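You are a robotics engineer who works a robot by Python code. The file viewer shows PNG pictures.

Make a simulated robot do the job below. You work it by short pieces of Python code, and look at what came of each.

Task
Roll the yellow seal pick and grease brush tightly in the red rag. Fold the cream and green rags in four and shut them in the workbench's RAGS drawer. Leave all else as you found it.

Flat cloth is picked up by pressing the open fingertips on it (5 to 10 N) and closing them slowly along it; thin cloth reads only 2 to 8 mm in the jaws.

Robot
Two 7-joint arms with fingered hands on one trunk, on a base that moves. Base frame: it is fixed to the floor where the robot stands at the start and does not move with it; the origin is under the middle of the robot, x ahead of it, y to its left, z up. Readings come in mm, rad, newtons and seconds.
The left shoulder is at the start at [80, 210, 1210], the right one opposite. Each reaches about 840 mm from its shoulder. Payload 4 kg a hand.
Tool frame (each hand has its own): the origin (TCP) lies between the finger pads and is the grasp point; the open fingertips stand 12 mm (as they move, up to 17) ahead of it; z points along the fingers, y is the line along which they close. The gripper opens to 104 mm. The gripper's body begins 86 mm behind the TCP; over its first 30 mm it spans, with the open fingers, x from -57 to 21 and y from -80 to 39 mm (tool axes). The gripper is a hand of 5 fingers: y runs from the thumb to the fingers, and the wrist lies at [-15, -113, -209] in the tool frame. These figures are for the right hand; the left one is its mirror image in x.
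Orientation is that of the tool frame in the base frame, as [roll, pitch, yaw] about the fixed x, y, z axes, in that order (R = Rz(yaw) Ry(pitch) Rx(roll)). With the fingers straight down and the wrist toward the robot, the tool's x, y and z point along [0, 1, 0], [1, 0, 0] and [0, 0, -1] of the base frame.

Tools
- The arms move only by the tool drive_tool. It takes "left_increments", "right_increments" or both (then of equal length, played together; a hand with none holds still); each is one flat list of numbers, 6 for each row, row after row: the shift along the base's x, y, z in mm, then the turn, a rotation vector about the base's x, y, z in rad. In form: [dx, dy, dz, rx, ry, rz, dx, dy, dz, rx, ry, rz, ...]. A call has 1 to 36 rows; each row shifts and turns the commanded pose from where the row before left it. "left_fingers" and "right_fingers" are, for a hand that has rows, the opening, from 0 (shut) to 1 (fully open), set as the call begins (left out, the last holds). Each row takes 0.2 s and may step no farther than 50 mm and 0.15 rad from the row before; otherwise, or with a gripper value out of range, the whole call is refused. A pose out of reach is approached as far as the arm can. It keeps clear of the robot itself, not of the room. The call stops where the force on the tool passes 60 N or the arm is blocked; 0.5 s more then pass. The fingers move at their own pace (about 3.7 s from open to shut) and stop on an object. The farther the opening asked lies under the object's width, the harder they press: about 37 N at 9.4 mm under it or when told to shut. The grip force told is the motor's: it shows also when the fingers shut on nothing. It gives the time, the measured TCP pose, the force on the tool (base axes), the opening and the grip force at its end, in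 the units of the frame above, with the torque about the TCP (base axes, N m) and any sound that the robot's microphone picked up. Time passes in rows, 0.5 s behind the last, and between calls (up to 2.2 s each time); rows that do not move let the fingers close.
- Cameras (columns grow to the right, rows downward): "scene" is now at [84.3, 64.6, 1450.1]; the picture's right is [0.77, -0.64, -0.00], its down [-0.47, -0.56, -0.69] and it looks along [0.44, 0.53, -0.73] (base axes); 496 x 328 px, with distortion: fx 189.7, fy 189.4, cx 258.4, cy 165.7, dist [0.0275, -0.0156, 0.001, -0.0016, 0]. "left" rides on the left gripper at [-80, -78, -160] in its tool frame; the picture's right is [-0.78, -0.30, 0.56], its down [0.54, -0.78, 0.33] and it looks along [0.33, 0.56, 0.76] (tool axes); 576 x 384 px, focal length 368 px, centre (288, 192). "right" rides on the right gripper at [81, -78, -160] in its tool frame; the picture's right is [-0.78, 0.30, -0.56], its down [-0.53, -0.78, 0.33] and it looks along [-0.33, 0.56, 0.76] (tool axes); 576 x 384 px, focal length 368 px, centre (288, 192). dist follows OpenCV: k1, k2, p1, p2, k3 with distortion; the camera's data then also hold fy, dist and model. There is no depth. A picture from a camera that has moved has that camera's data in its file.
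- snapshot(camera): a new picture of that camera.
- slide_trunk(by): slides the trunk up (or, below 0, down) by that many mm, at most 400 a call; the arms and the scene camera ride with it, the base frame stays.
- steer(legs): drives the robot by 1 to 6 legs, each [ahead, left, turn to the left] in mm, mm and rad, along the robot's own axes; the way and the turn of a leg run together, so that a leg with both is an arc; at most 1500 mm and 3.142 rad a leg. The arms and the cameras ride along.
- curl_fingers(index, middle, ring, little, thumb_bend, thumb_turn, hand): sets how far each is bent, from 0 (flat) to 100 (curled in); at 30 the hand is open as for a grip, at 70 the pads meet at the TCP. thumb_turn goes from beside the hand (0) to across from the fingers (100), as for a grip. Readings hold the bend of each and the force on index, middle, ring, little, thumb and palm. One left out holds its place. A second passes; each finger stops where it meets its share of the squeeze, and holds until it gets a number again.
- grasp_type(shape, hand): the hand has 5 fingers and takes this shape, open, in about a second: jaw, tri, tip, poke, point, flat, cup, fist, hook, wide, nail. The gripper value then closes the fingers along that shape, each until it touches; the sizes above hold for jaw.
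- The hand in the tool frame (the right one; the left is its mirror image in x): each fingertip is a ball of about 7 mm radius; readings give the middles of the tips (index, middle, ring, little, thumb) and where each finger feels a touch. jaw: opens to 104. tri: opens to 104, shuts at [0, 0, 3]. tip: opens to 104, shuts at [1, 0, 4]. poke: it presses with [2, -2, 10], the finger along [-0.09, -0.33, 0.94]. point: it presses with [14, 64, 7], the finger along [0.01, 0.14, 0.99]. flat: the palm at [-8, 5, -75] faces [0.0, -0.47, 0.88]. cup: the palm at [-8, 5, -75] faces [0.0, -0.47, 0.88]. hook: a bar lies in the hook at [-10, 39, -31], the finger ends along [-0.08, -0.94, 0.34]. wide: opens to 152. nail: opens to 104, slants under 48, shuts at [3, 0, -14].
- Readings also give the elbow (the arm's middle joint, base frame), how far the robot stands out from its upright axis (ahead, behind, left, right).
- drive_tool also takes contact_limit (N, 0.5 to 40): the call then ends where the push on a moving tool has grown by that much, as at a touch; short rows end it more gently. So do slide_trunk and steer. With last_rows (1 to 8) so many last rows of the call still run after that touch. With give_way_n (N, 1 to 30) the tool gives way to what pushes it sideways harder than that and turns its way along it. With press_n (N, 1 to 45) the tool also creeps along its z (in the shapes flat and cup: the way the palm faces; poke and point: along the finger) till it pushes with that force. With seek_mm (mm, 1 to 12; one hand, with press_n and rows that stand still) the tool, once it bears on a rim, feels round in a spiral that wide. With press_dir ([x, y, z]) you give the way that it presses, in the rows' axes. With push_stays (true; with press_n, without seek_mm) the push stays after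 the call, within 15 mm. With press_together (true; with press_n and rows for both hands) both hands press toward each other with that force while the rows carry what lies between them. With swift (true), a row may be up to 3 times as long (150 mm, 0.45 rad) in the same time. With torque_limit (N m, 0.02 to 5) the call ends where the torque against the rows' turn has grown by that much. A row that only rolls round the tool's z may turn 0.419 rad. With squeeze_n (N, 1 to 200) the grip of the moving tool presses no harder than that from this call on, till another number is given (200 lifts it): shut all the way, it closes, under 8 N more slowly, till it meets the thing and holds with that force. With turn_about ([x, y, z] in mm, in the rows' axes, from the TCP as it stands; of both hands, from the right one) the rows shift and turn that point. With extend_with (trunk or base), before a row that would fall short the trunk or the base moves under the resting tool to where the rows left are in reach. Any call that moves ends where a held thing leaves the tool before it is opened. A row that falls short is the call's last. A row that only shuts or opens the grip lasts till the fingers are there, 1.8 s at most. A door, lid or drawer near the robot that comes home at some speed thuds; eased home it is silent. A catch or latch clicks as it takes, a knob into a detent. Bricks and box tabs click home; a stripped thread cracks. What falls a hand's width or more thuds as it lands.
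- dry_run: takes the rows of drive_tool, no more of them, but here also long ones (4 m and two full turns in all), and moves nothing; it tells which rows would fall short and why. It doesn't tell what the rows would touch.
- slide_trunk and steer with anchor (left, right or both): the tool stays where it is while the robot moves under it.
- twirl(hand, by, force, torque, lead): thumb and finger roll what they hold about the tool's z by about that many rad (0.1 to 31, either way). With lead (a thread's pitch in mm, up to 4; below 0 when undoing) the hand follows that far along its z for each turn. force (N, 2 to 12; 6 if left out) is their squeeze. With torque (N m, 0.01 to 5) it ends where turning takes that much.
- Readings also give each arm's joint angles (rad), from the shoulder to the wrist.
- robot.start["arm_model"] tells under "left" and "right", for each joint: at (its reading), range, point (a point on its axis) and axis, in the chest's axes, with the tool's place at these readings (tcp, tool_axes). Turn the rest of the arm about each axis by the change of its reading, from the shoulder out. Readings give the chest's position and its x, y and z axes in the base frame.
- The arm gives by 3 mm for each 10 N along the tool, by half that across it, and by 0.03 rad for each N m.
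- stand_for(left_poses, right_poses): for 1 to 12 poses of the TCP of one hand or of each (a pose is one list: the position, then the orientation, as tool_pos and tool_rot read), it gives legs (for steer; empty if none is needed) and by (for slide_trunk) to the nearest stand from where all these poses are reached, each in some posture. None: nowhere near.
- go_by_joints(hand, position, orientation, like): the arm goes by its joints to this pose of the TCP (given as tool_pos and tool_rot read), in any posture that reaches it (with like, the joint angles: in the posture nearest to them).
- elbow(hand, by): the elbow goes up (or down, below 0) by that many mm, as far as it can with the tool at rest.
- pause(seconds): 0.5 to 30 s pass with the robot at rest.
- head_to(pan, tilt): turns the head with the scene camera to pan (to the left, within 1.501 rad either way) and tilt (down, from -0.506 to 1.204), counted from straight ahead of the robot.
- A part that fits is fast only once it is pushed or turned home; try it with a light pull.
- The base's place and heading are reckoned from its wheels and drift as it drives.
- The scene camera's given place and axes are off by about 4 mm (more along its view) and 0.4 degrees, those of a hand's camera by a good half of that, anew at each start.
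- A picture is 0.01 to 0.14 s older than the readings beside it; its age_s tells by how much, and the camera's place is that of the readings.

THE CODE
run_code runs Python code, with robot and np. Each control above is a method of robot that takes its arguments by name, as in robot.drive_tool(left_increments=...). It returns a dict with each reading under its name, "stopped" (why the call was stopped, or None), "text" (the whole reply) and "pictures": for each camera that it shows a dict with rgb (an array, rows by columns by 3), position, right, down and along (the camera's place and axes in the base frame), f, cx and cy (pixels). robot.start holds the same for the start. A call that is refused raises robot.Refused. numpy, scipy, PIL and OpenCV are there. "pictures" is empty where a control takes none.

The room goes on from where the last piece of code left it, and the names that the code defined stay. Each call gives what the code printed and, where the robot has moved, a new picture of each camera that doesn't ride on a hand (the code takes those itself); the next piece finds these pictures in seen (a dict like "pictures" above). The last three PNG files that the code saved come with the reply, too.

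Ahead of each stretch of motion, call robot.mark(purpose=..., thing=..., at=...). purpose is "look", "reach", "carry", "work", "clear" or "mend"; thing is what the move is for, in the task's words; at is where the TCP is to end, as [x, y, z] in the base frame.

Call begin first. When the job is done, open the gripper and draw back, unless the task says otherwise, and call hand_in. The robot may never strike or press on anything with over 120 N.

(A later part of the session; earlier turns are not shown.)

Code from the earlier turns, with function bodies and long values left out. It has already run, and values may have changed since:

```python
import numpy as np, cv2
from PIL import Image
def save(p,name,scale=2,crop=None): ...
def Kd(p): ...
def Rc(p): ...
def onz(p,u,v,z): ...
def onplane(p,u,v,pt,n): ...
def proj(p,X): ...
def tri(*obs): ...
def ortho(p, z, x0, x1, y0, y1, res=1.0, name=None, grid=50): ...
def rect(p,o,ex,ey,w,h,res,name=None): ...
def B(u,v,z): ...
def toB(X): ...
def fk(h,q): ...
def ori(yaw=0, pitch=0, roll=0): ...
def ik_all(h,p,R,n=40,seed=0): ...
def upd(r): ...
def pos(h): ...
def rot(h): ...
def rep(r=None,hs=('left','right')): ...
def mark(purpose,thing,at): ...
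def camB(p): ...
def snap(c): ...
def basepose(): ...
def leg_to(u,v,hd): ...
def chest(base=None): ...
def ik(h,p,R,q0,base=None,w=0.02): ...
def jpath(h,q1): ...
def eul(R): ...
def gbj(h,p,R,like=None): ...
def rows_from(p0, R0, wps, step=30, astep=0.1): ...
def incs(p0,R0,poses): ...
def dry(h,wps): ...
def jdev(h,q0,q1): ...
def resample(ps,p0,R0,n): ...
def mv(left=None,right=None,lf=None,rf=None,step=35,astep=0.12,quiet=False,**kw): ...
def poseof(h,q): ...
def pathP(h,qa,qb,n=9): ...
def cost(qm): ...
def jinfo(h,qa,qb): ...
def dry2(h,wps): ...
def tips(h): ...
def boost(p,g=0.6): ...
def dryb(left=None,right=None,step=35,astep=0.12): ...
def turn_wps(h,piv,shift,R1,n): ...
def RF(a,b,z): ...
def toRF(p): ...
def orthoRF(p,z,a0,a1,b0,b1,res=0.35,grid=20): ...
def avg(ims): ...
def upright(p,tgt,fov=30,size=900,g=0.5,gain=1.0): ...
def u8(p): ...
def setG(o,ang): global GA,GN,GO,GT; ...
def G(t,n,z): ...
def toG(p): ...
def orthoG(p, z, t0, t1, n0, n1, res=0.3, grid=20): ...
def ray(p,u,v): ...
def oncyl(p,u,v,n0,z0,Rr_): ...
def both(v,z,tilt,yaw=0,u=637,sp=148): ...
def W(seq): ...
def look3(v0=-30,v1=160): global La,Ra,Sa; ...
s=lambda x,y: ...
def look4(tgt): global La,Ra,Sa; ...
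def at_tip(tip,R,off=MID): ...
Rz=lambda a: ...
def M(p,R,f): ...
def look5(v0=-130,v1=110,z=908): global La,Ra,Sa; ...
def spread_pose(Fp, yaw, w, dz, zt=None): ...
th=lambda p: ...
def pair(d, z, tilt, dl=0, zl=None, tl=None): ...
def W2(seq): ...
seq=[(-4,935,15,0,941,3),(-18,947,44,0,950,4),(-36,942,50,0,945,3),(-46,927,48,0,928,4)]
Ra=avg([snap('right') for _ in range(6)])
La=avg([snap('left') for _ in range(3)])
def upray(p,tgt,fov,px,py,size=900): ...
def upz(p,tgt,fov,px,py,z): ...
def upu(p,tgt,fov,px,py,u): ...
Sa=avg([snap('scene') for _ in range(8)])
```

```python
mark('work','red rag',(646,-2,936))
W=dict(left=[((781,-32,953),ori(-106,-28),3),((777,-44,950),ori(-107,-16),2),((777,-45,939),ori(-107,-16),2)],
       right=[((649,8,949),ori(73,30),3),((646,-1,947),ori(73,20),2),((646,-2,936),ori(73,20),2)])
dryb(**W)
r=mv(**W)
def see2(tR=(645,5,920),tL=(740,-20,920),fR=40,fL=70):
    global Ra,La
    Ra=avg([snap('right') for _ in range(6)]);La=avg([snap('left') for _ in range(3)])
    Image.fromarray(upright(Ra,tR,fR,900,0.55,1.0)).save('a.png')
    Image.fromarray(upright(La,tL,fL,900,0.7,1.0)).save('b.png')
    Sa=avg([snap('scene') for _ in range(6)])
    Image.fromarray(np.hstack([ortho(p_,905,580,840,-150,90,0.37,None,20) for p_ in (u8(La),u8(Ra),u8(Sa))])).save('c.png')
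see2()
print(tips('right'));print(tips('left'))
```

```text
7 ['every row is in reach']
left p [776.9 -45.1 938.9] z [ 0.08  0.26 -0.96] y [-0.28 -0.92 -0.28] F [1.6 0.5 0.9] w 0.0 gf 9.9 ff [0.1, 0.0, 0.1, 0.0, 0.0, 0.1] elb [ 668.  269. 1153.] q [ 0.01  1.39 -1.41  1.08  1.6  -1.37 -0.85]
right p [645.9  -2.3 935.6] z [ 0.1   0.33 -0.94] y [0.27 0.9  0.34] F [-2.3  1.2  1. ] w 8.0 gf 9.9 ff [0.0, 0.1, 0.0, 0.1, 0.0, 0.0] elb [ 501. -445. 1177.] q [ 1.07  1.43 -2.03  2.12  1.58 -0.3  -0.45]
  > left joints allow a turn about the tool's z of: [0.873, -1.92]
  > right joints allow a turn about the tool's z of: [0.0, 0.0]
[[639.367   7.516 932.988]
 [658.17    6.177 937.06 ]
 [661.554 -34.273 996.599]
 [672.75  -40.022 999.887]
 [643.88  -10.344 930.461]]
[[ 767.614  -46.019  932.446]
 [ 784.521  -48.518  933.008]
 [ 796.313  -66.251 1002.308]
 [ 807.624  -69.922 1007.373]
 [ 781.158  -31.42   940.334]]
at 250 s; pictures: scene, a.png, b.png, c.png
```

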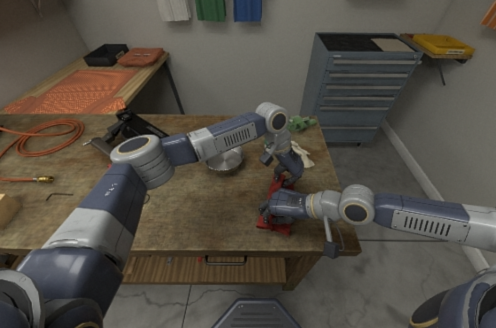

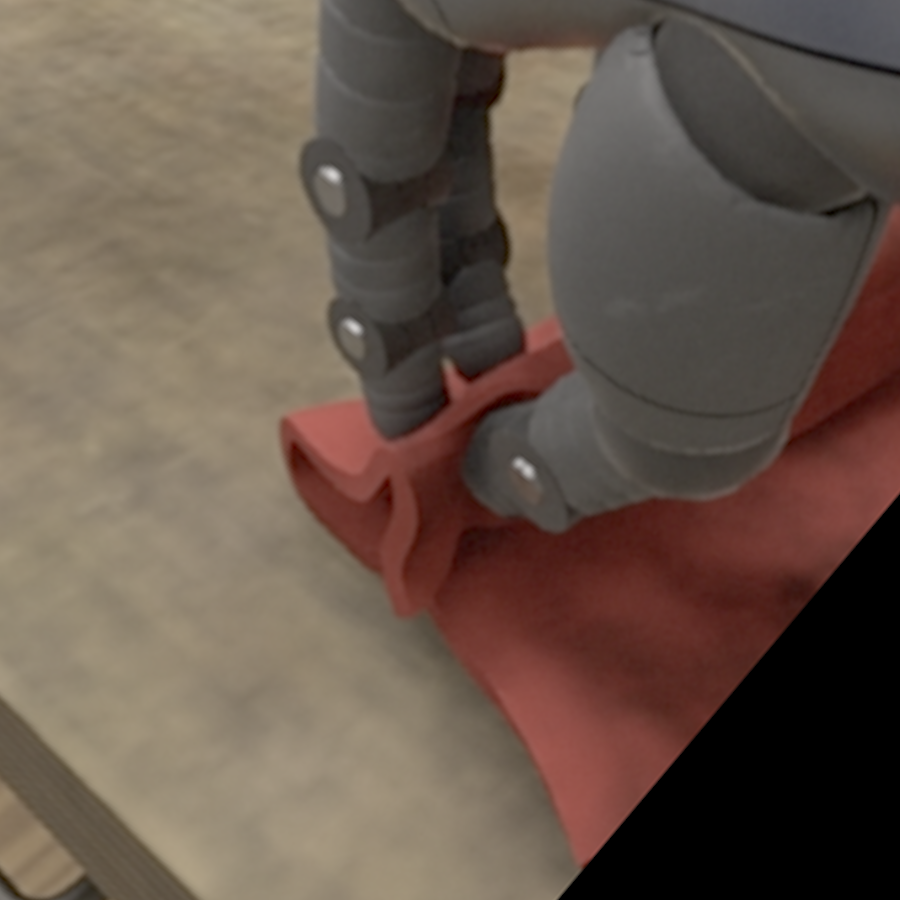

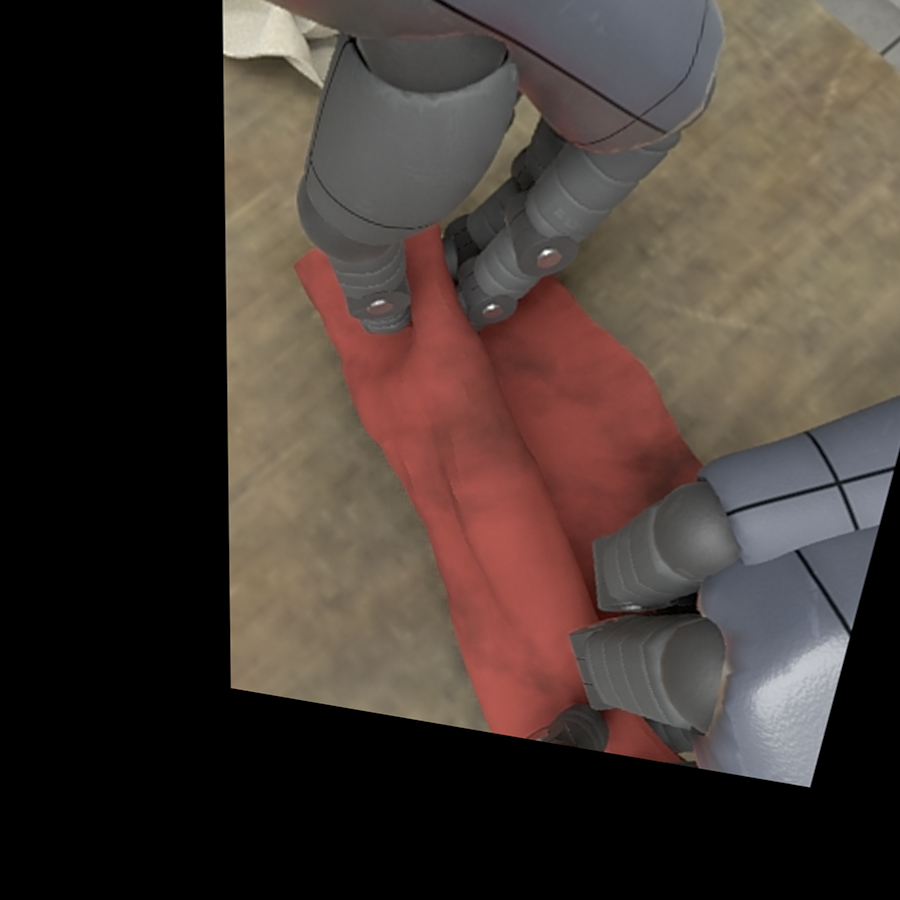

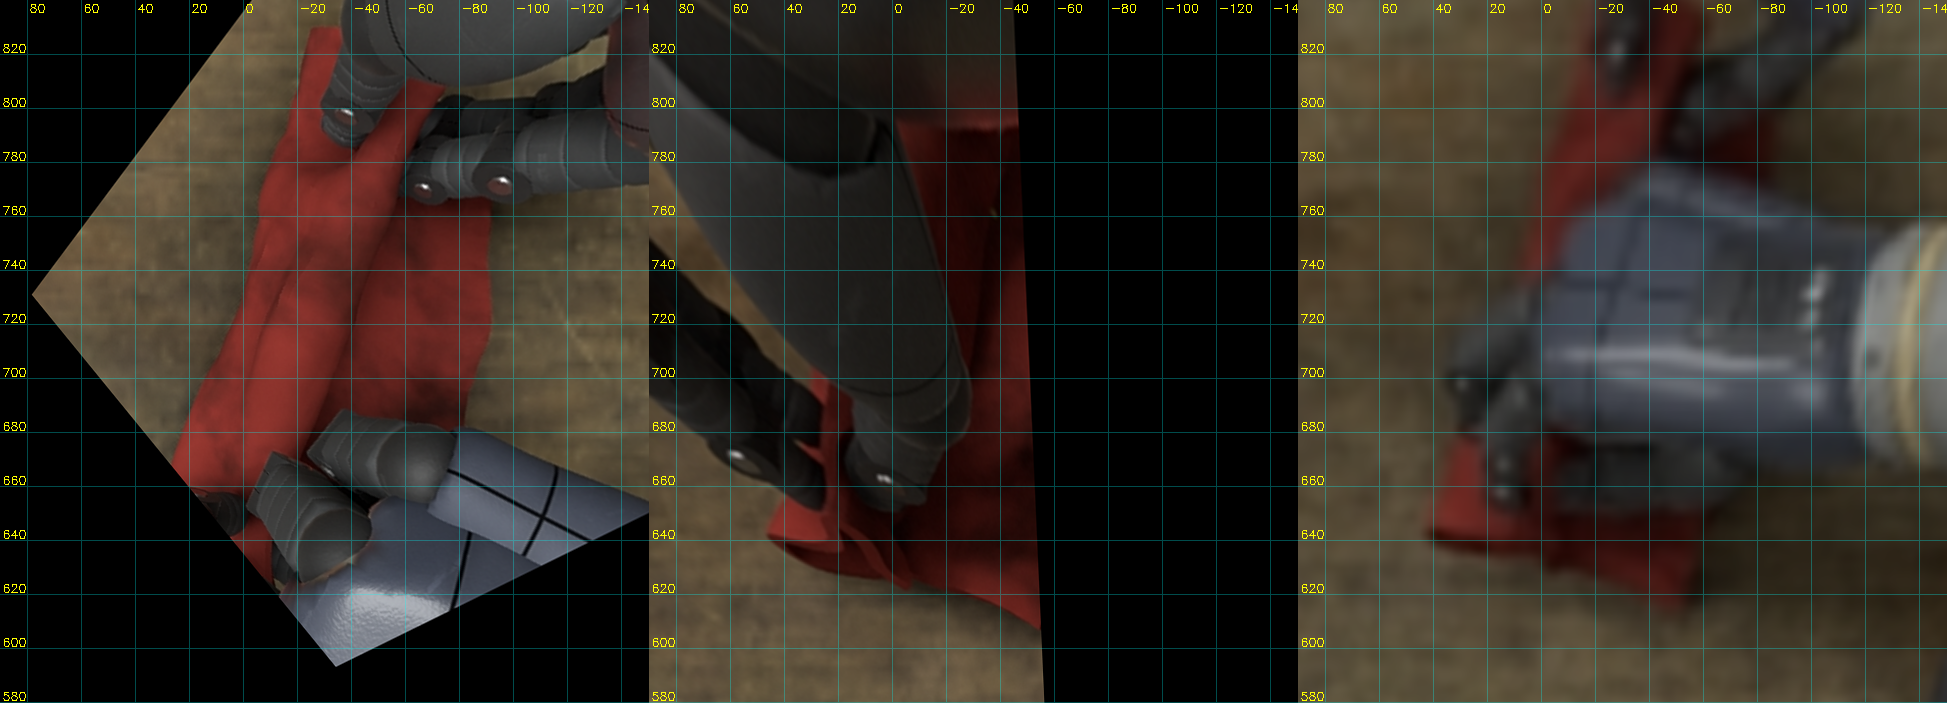

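```python
Image.fromarray(upright(Ra,(720,-25,912),30,900,0.5,1.3)).save('a.png')
save(boost(u8(Ra),0.5),'b.png',2)
print(Ra['position'])
for n,(px,py) in dict(apex=(285,420),lam=(392,450),stub=(405,612),bot=(340,540)).items(): print(n,upu(Ra,(645,5,920),40,px,py,626),upu(Ra,(645,5,920),40,px,py,632))
for px,py in((790,440),(840,410),(895,380)): print('edge',upz(Ra,(645,5,920),40,px,py,906),upz(Ra,(645,5,920),40,px,py,912))
```

```text
[ 531.175 -101.281 1058.6  ]
apex [626.     24.287 927.142] [632.     32.232 918.824]
lam [626.     -0.989 935.898] [632.      5.356 928.134]
stub [626.     -2.522 900.416] [632.      3.727 890.407]
bot [626.     12.829 906.927] [632.     20.049 897.33 ]
edge [702.022 -29.095 906.   ] [695.305 -31.933 912.   ]
edge [716.248 -31.473 906.   ] [708.971 -34.218 912.   ]
edge [731.98  -34.714 906.   ] [724.085 -37.331 912.   ]
at 250 s; pictures: a.png, b.png
```

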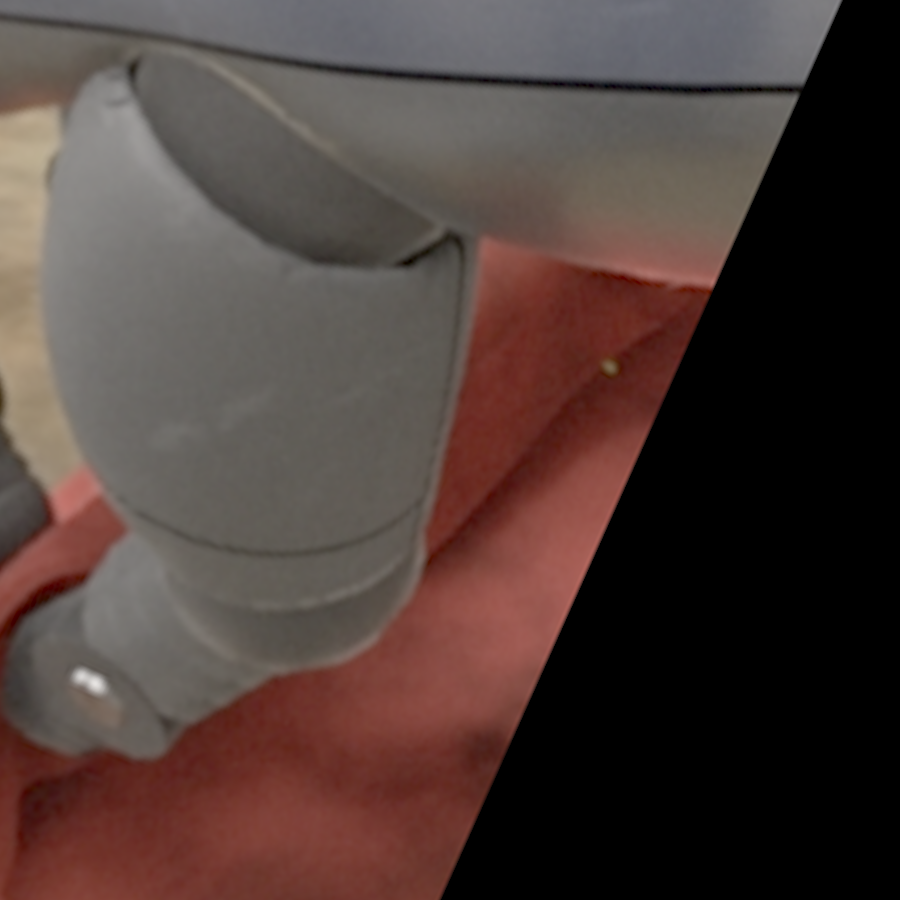

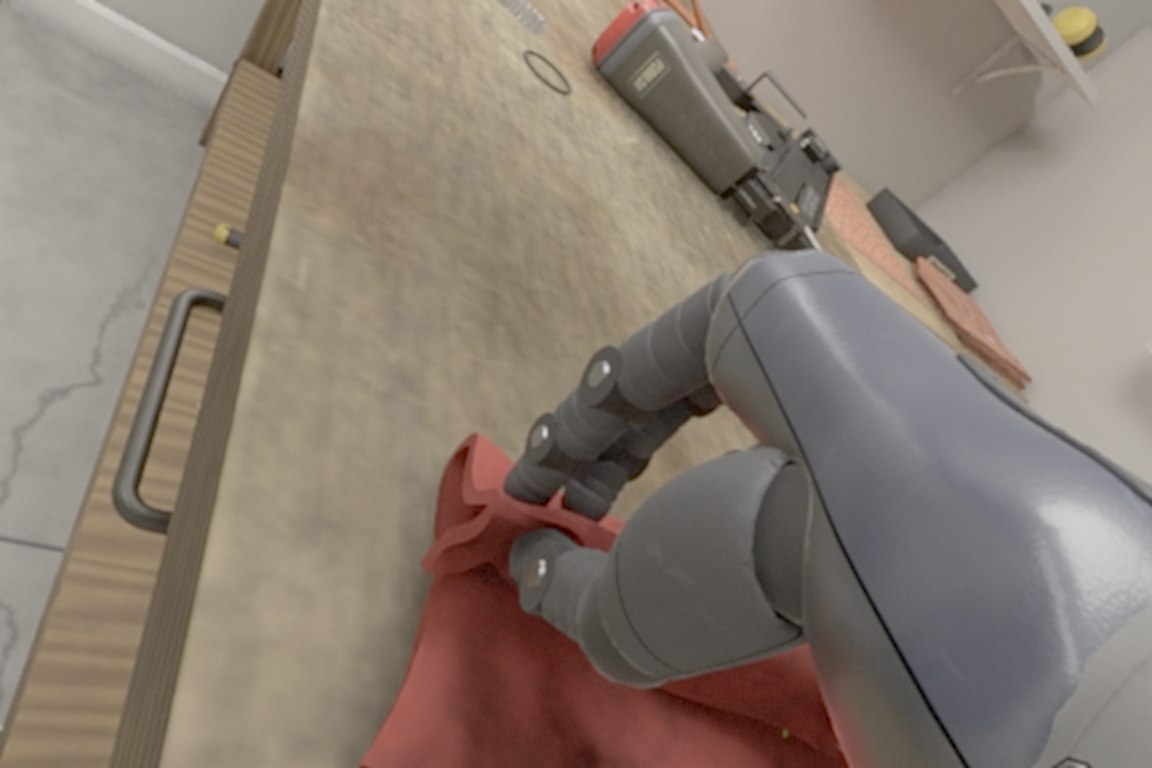

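```python
mark('work','red rag',(643,-12,924))
W=dict(left=[((775,-51,935),ori(-107,-32),3),((773,-57,926),ori(-107,-46),3)],
       right=[((644,-8,932),ori(73,34),3),((643,-13,924),ori(73,47),3)])
dryb(**W)
r=mv(**W)
see2((640,-5,915),(740,-30,915))
print(tips('right'));print(tips('left'))
```

```text
6 ['every row is in reach']
left p [772.5 -57.4 926.1] z [ 0.21  0.69 -0.7 ] y [-0.2  -0.67 -0.72] F [ 2.5  1.4 -0.7] w 0.0 gf 9.9 ff [0.0, 0.0, 0.1, 0.0, 0.0, 0.0] elb [ 659.  153. 1184.] q [-0.38  1.48 -1.62  0.76  1.44 -1.58 -0.72]
right p [642.2 -12.7 924. ] z [ 0.21  0.7  -0.68] y [0.19 0.65 0.73] F [-1.9 -1.1 -0.5] w 8.2 gf 10.0 ff [0.1, 0.0, 0.0, 0.0, 0.0, 0.0] elb [ 327. -384. 1001.] q [ 1.71  0.76 -2.12  1.89  2.16 -0.8  -1.63]
  > left joints allow a turn about the tool's z of: [0.349, -1.92]
  > right joints allow a turn about the tool's z of: [1.571, -1.745]
[[635.737  -2.582 925.125]
 [653.917  -5.981 930.591]
 [651.273 -68.411 966.48 ]
 [662.169 -75.266 968.348]
 [641.953 -18.195 916.238]]
[[ 764.338  -54.809  918.747]
 [ 780.067  -58.077  921.808]
 [ 783.575 -106.77   973.917]
 [ 794.185 -112.788  978.192]
 [ 776.509  -45.7    932.499]]
at 252 s; pictures: scene, a.png, b.png, c.png
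```

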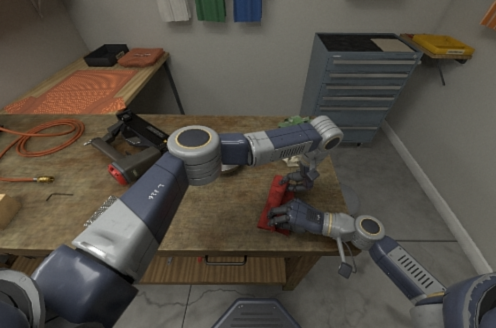

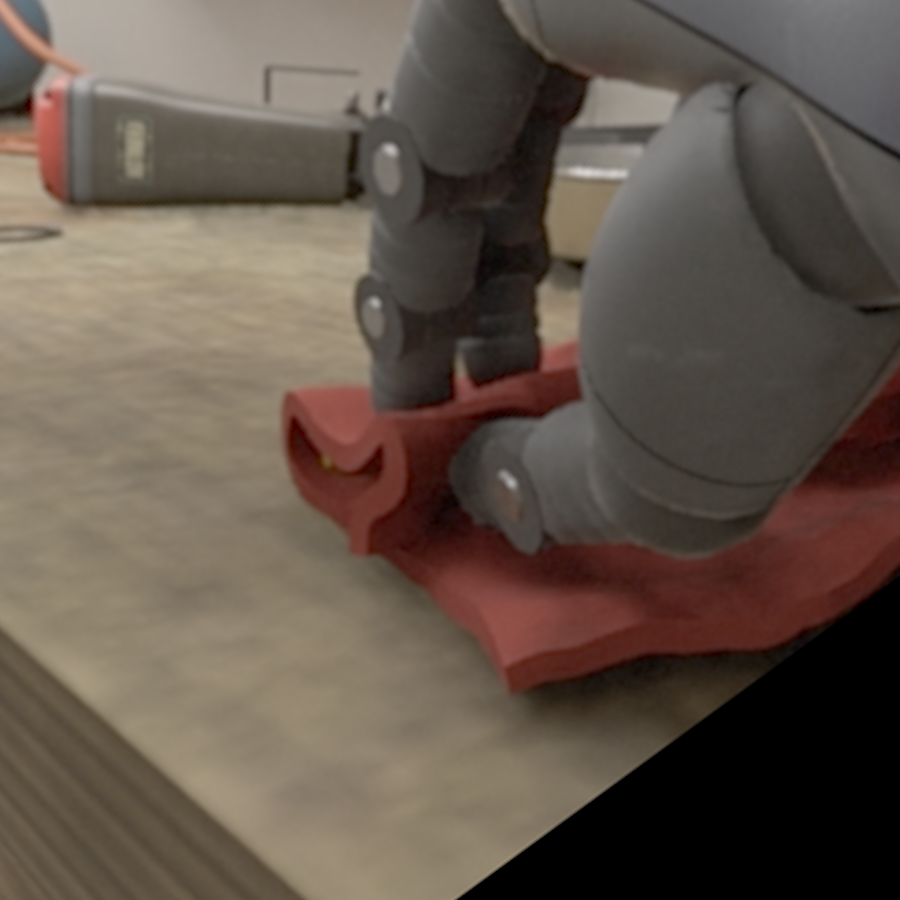

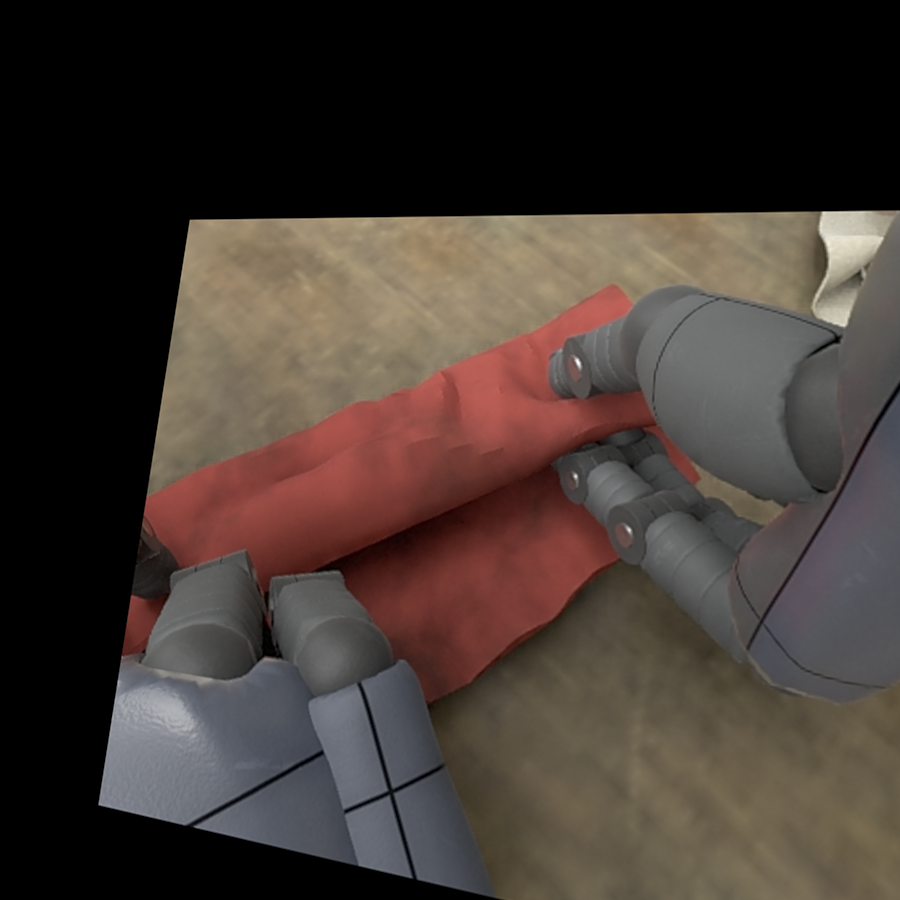

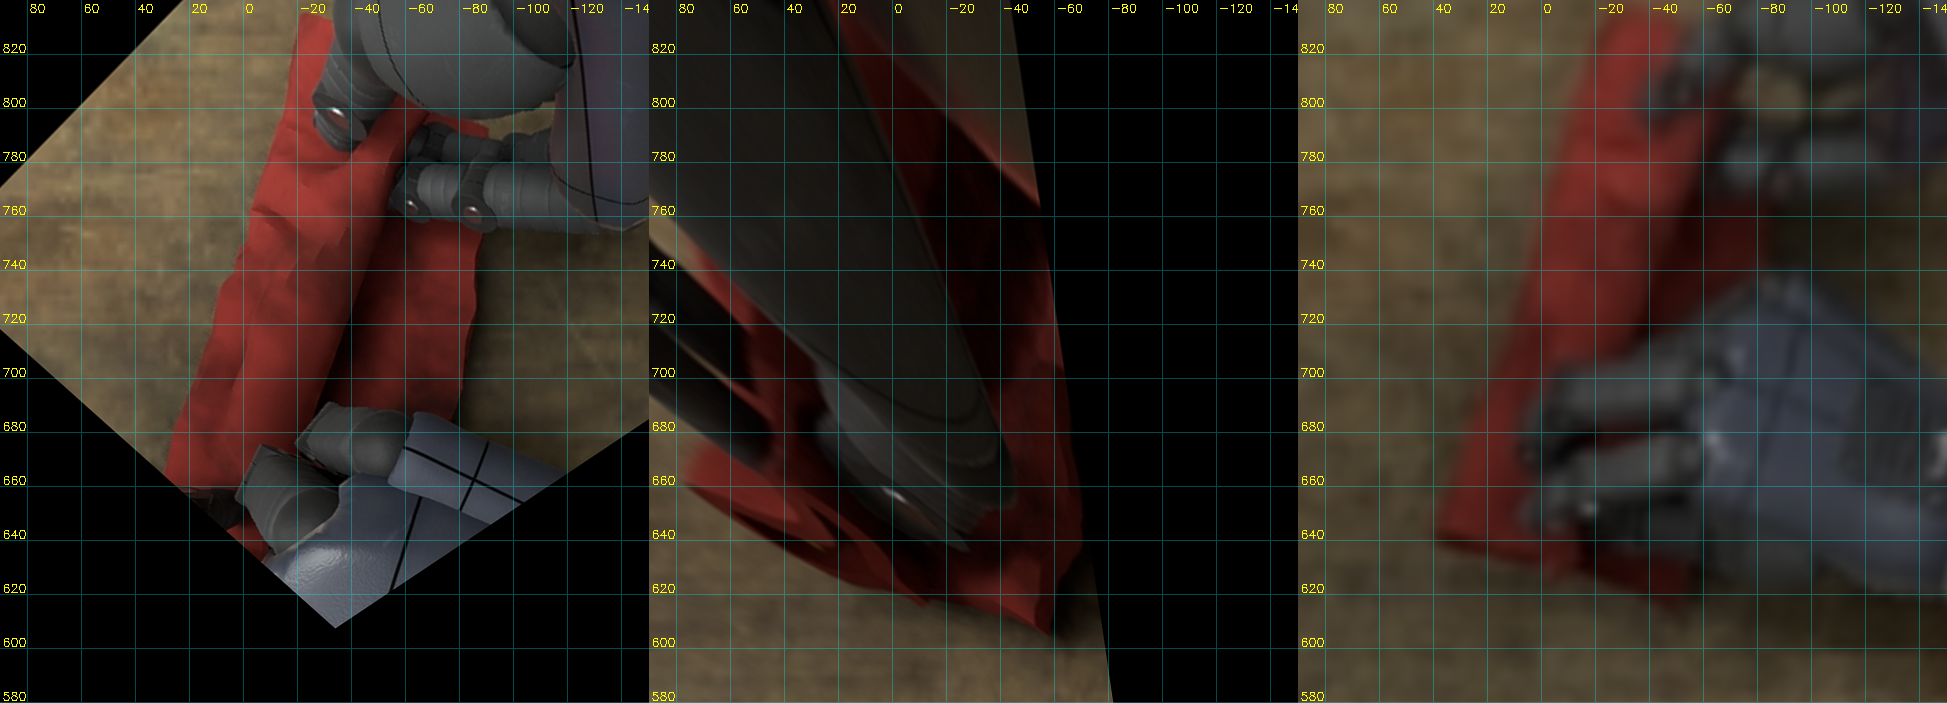

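```python
mark('work','red rag',(647,3,924))
W=dict(left=[((780,-33,925),ori(-105,-46),7)],
       right=[((646.5,2,924.5),ori(74,47),7)])
dryb(**W)
r=mv(**W)
see2((640,5,915),(740,-20,915))
print(tips('right'));print(tips('left'))
```

```text
7 ['every row is in reach']
left p [780.1 -32.5 924.8] z [ 0.18  0.7  -0.69] y [-0.18 -0.67 -0.72] F [3.  0.3 0. ] w 0.0 gf 10.0 ff [0.0, 0.0, 0.0, 0.1, 0.1, 0.0] elb [ 664.  172. 1187.] q [-0.31  1.48 -1.65  0.81  1.46 -1.58 -0.7 ]
right p [647.5   1.8 925.2] z [ 0.2   0.7  -0.68] y [0.19 0.66 0.73] F [-1.6 -1.5 -2.6] w 6.8 gf 10.1 ff [0.1, 0.1, 0.1, 0.1, 0.0, 0.0] elb [ 343. -385.  999.] q [ 1.64  0.75 -2.1   1.89  2.15 -0.75 -1.6 ]
  > left joints allow a turn about the tool's z of: [0.524, -1.92]
  > right joints allow a turn about the tool's z of: [1.571, -4.538]
[[641.149  12.281 927.679]
 [658.301   8.224 930.521]
 [656.97  -53.762 967.783]
 [667.913 -60.546 969.636]
 [646.374  -1.942 917.855]]
[[771.836 -30.112 917.5  ]
 [787.943 -33.065 920.969]
 [792.914 -81.994 972.068]
 [803.725 -87.713 976.248]
 [783.756 -20.76  931.307]]
at 254 s; pictures: scene, a.png, b.png, c.png
```

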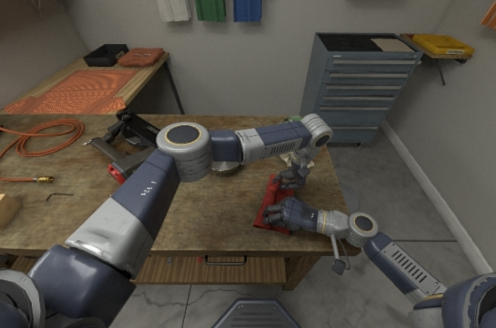

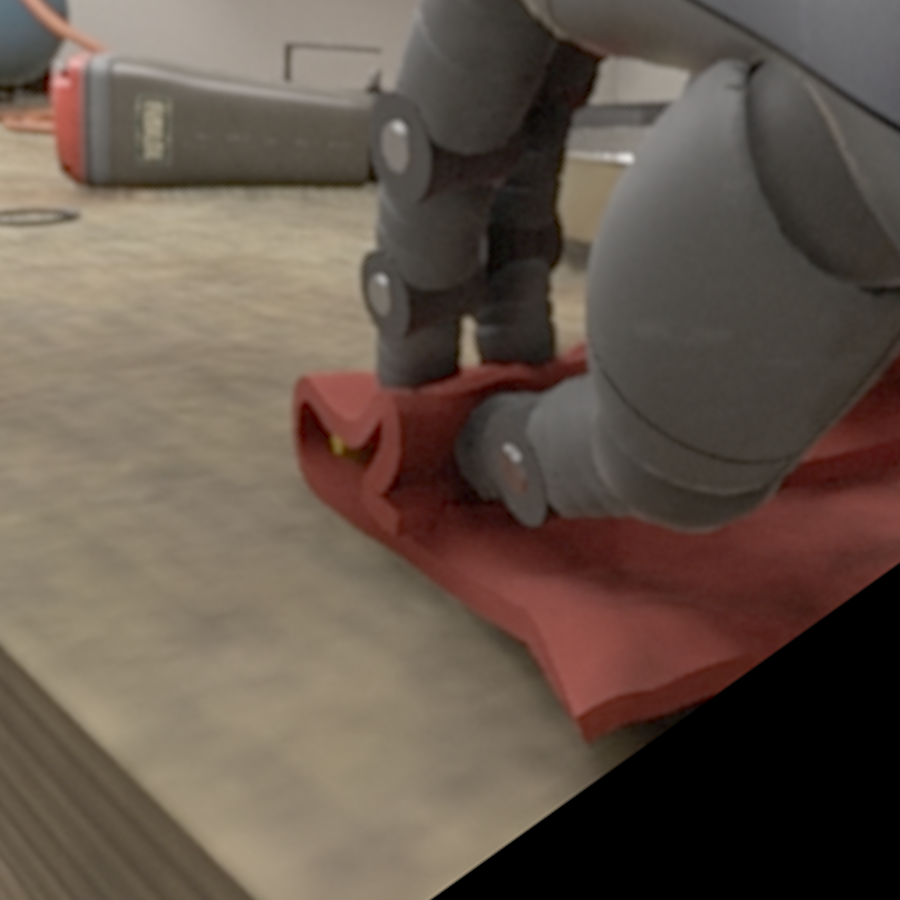

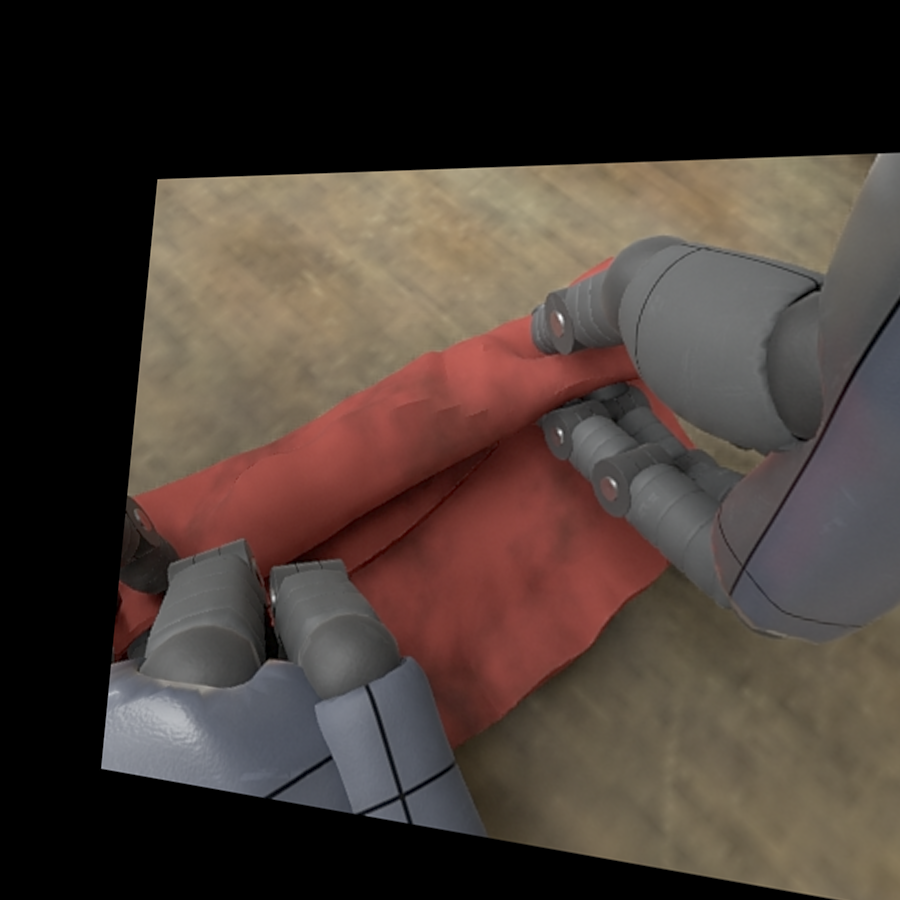

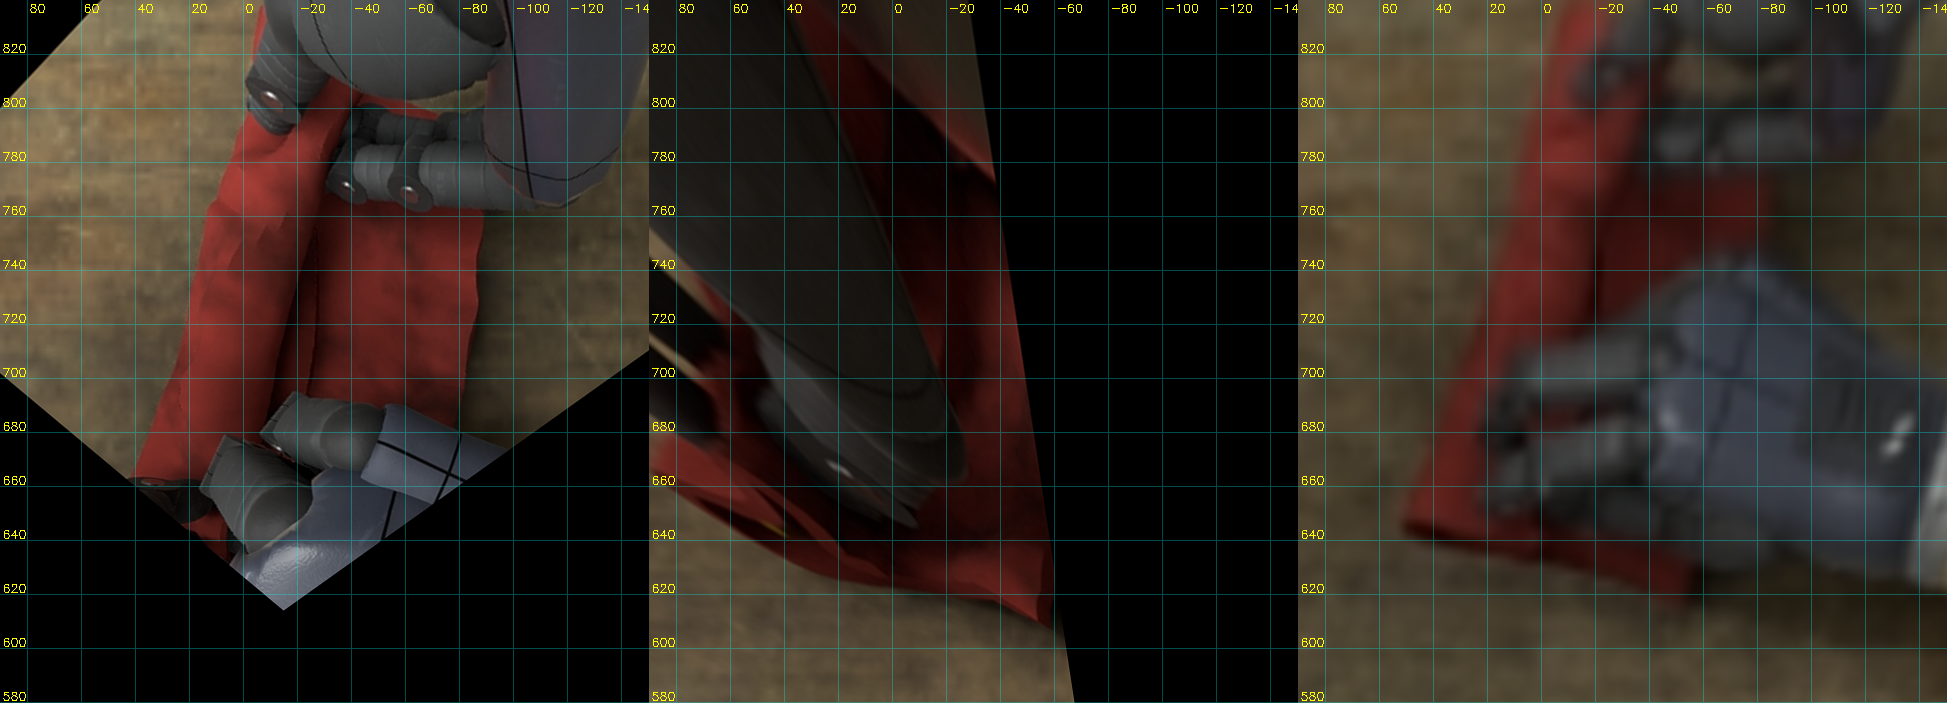

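```python
def thumb_pose(T,R,w): return np.array(T,float)-R@np.array([0,-(w/2+8),3.5])
R1=ori(74,45);R2=ori(68,40)
wps=[(pos('right')+[0,0,0.5],rot('right'),1),(thumb_pose((643,-12,918.5),R1,18),R1,2),(thumb_pose((640,-26,919),R1,30),R1,2),(thumb_pose((686,-44,918),R2,30),R2,4),(thumb_pose((689,-38,914.5),R2,30),R2,2)]
for w in wps: print(w[0])
dry('right',wps)
dry('right',wps+[(thumb_pose((703,8,913.2),R2,30),R2,8)])
```

```text
[647.459   1.762 925.7  ]
[645.631  -2.824 932.996]
[643.801 -12.746 937.738]
[691.757 -29.75  935.465]
[694.757 -23.75  931.965]
11 every row is in reach
right fingertips at the last pose, as now bent (base frame): [[641.0, 252.0, 933.0], [659.0, 254.0, 935.0], [676.0, 199.0, 979.0], [688.0, 196.0, 982.0], [650.0, 239.0, 925.0]]
19 every row is in reach
right fingertips at the last pose, as now bent (base frame): [[637.0, 300.0, 931.0], [655.0, 302.0, 934.0], [671.0, 247.0, 978.0], [683.0, 244.0, 980.0], [646.0, 287.0, 923.0]]
at 254 s; pictures: scene
```

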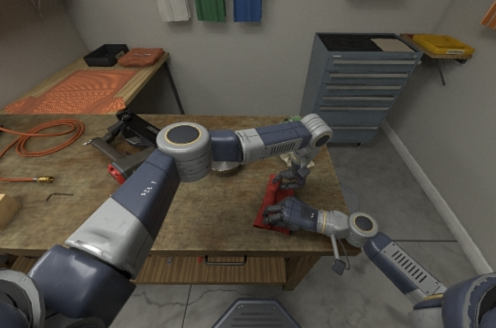

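```python
mark('reach','red rag',wps[-1][0])
r=mv(right=wps,rf=0.29)
see2((690,-15,912),(730,-15,915),45,70)
print(tips('right'));print(tips('left'))
```

```text
right p [694.2 -23.8 931.5] z [ 0.24  0.59 -0.77] y [0.29 0.71 0.64] F [ 0.5 -0.5  0. ] w 31.2 gf 0.1 ff [0.0, 0.1, 0.0, 0.0, 0.0, 0.1] elb [ 383. -413. 1027.] q [ 1.46  0.89 -1.94  1.89  2.06 -0.61 -1.35]
  > right joints allow a turn about the tool's z of: [1.222, -1.396]
[[692.994  -2.039 943.15 ]
 [709.185  -8.413 943.119]
 [702.488 -71.915 969.12 ]
 [711.295 -80.306 974.219]
 [687.405 -38.302 914.471]]
[[771.399 -30.365 917.208]
 [787.509 -33.318 920.662]
 [792.529 -82.261 971.743]
 [803.344 -87.981 975.911]
 [783.332 -21.017 931.007]]
at 257 s; pictures: scene, a.png, b.png, c.png
```

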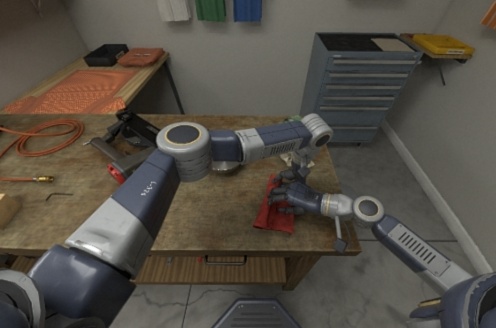

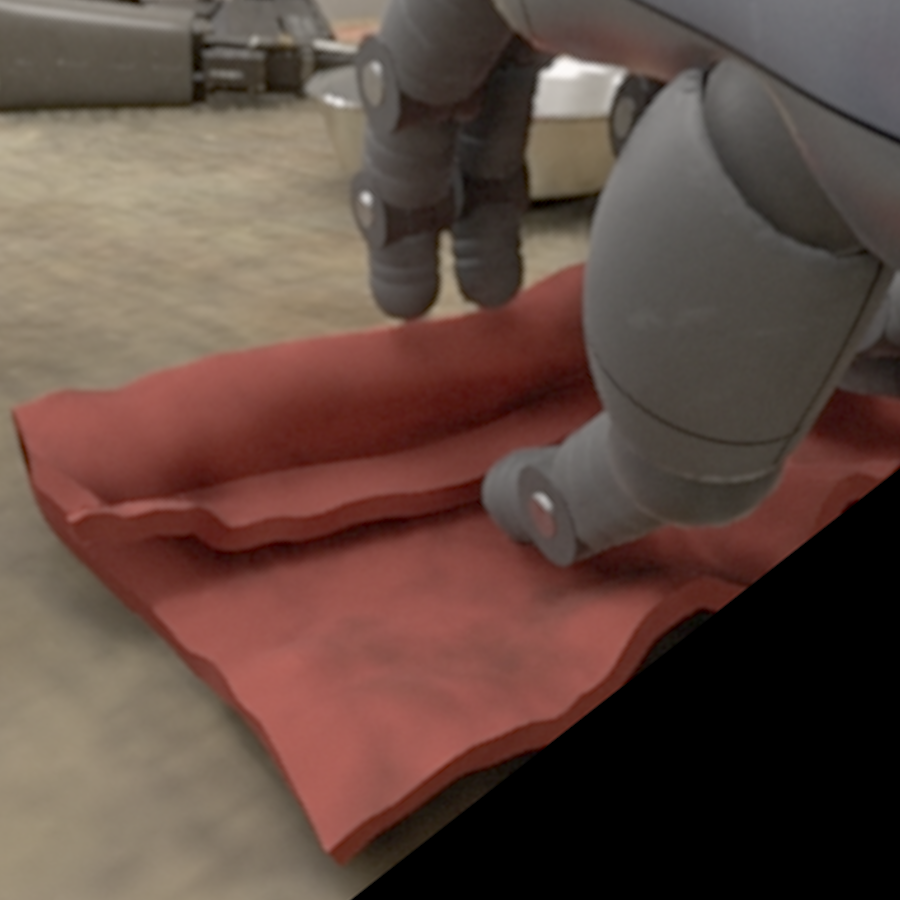

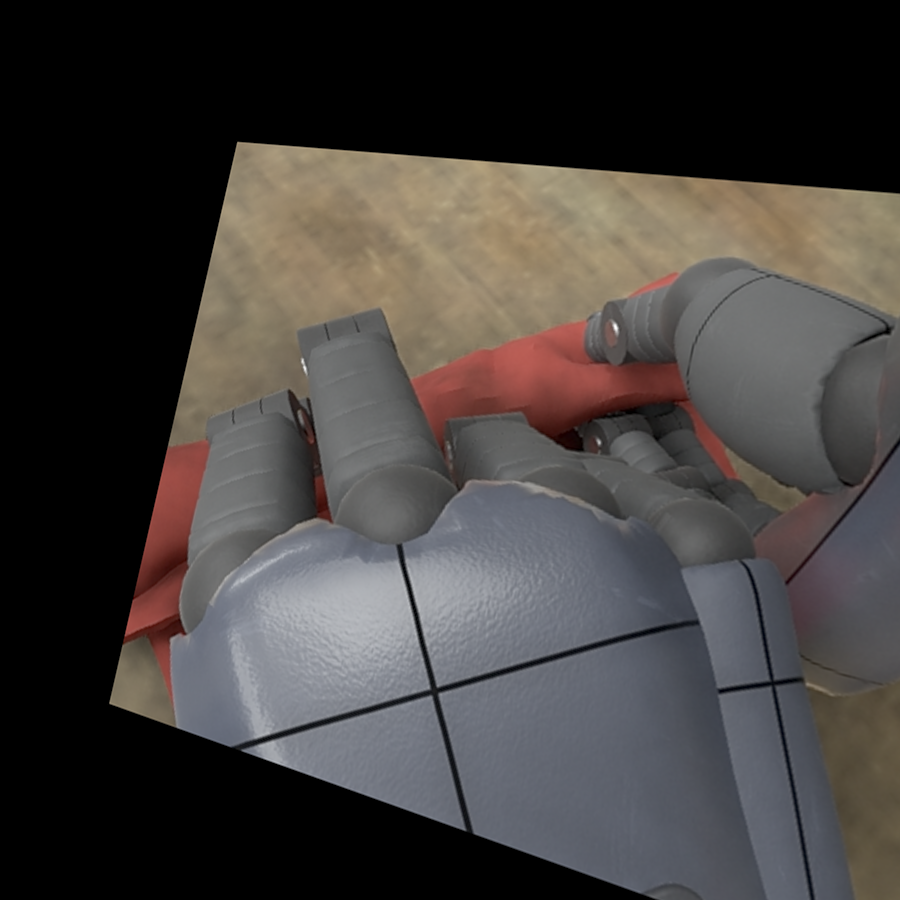

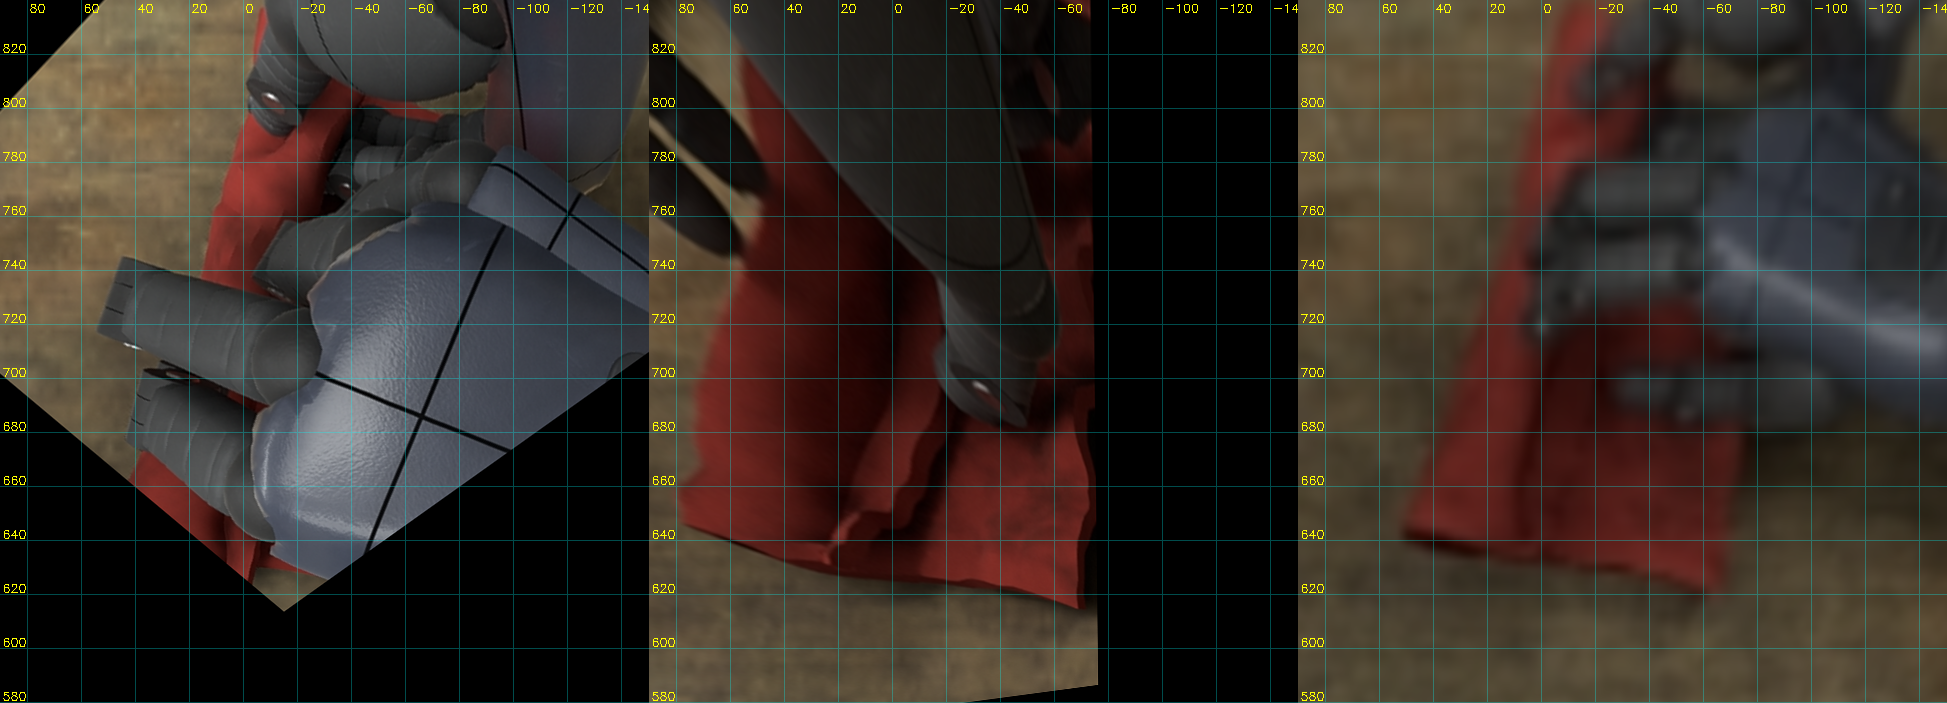

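```python
R3=ori(72,28)
wps=[(thumb_pose((689,-34,915.0),R3,40),R3,3),(thumb_pose((694,-16,914.3),R3,42),R3,3),(thumb_pose((701,7,914.3),R3,42),R3,6)]
pl=pos('left');Rl=rot('left')
wl=[(pl,Rl,6),(pl+[2.5,10,0],Rl,6)]
dryb(left=wl,right=wps)
mark('work','red rag',wps[-1][0])
r=mv(left=wl,right=wps,rf=0.40)
see2((690,5,912),(730,-5,915),45,70)
print(tips('right'));print(tips('left'))
```

```text
12 ['every row is in reach']
left p [782.7 -22.5 924.3] z [ 0.18  0.7  -0.69] y [-0.19 -0.67 -0.72] F [ 2.4  2.2 -1. ] w 0.0 gf 9.9 ff [0.0, 0.1, 0.0, 0.1, 0.1, 0.1] elb [ 666.  182. 1186.] q [-0.28  1.48 -1.65  0.85  1.45 -1.58 -0.7 ]
right p [708.1  29.7 930.7] z [ 0.15  0.45 -0.88] y [0.27 0.84 0.48] F [-1.1 -2.2 -0.9] w 40.2 gf 0.1 ff [0.1, 0.0, 0.0, 0.0, 0.0, 0.0] elb [ 511. -421. 1106.] q [ 1.    1.19 -1.91  1.88  1.85 -0.35 -0.84]
  > left joints allow a turn about the tool's z of: [0.524, -0.698]
  > right joints allow a turn about the tool's z of: [0.0, -0.524]
[[707.994  57.142 939.847]
 [723.641  51.255 940.48 ]
 [722.007 -10.052 975.702]
 [731.693 -16.784 981.605]
 [700.767   7.055 914.365]]
[[774.349 -20.103 917.008]
 [791.476 -23.147 920.67 ]
 [795.391 -71.988 971.587]
 [806.196 -77.726 975.758]
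 [785.023 -11.323 931.914]]
at 260 s; pictures: scene, a.png, b.png, c.png
```

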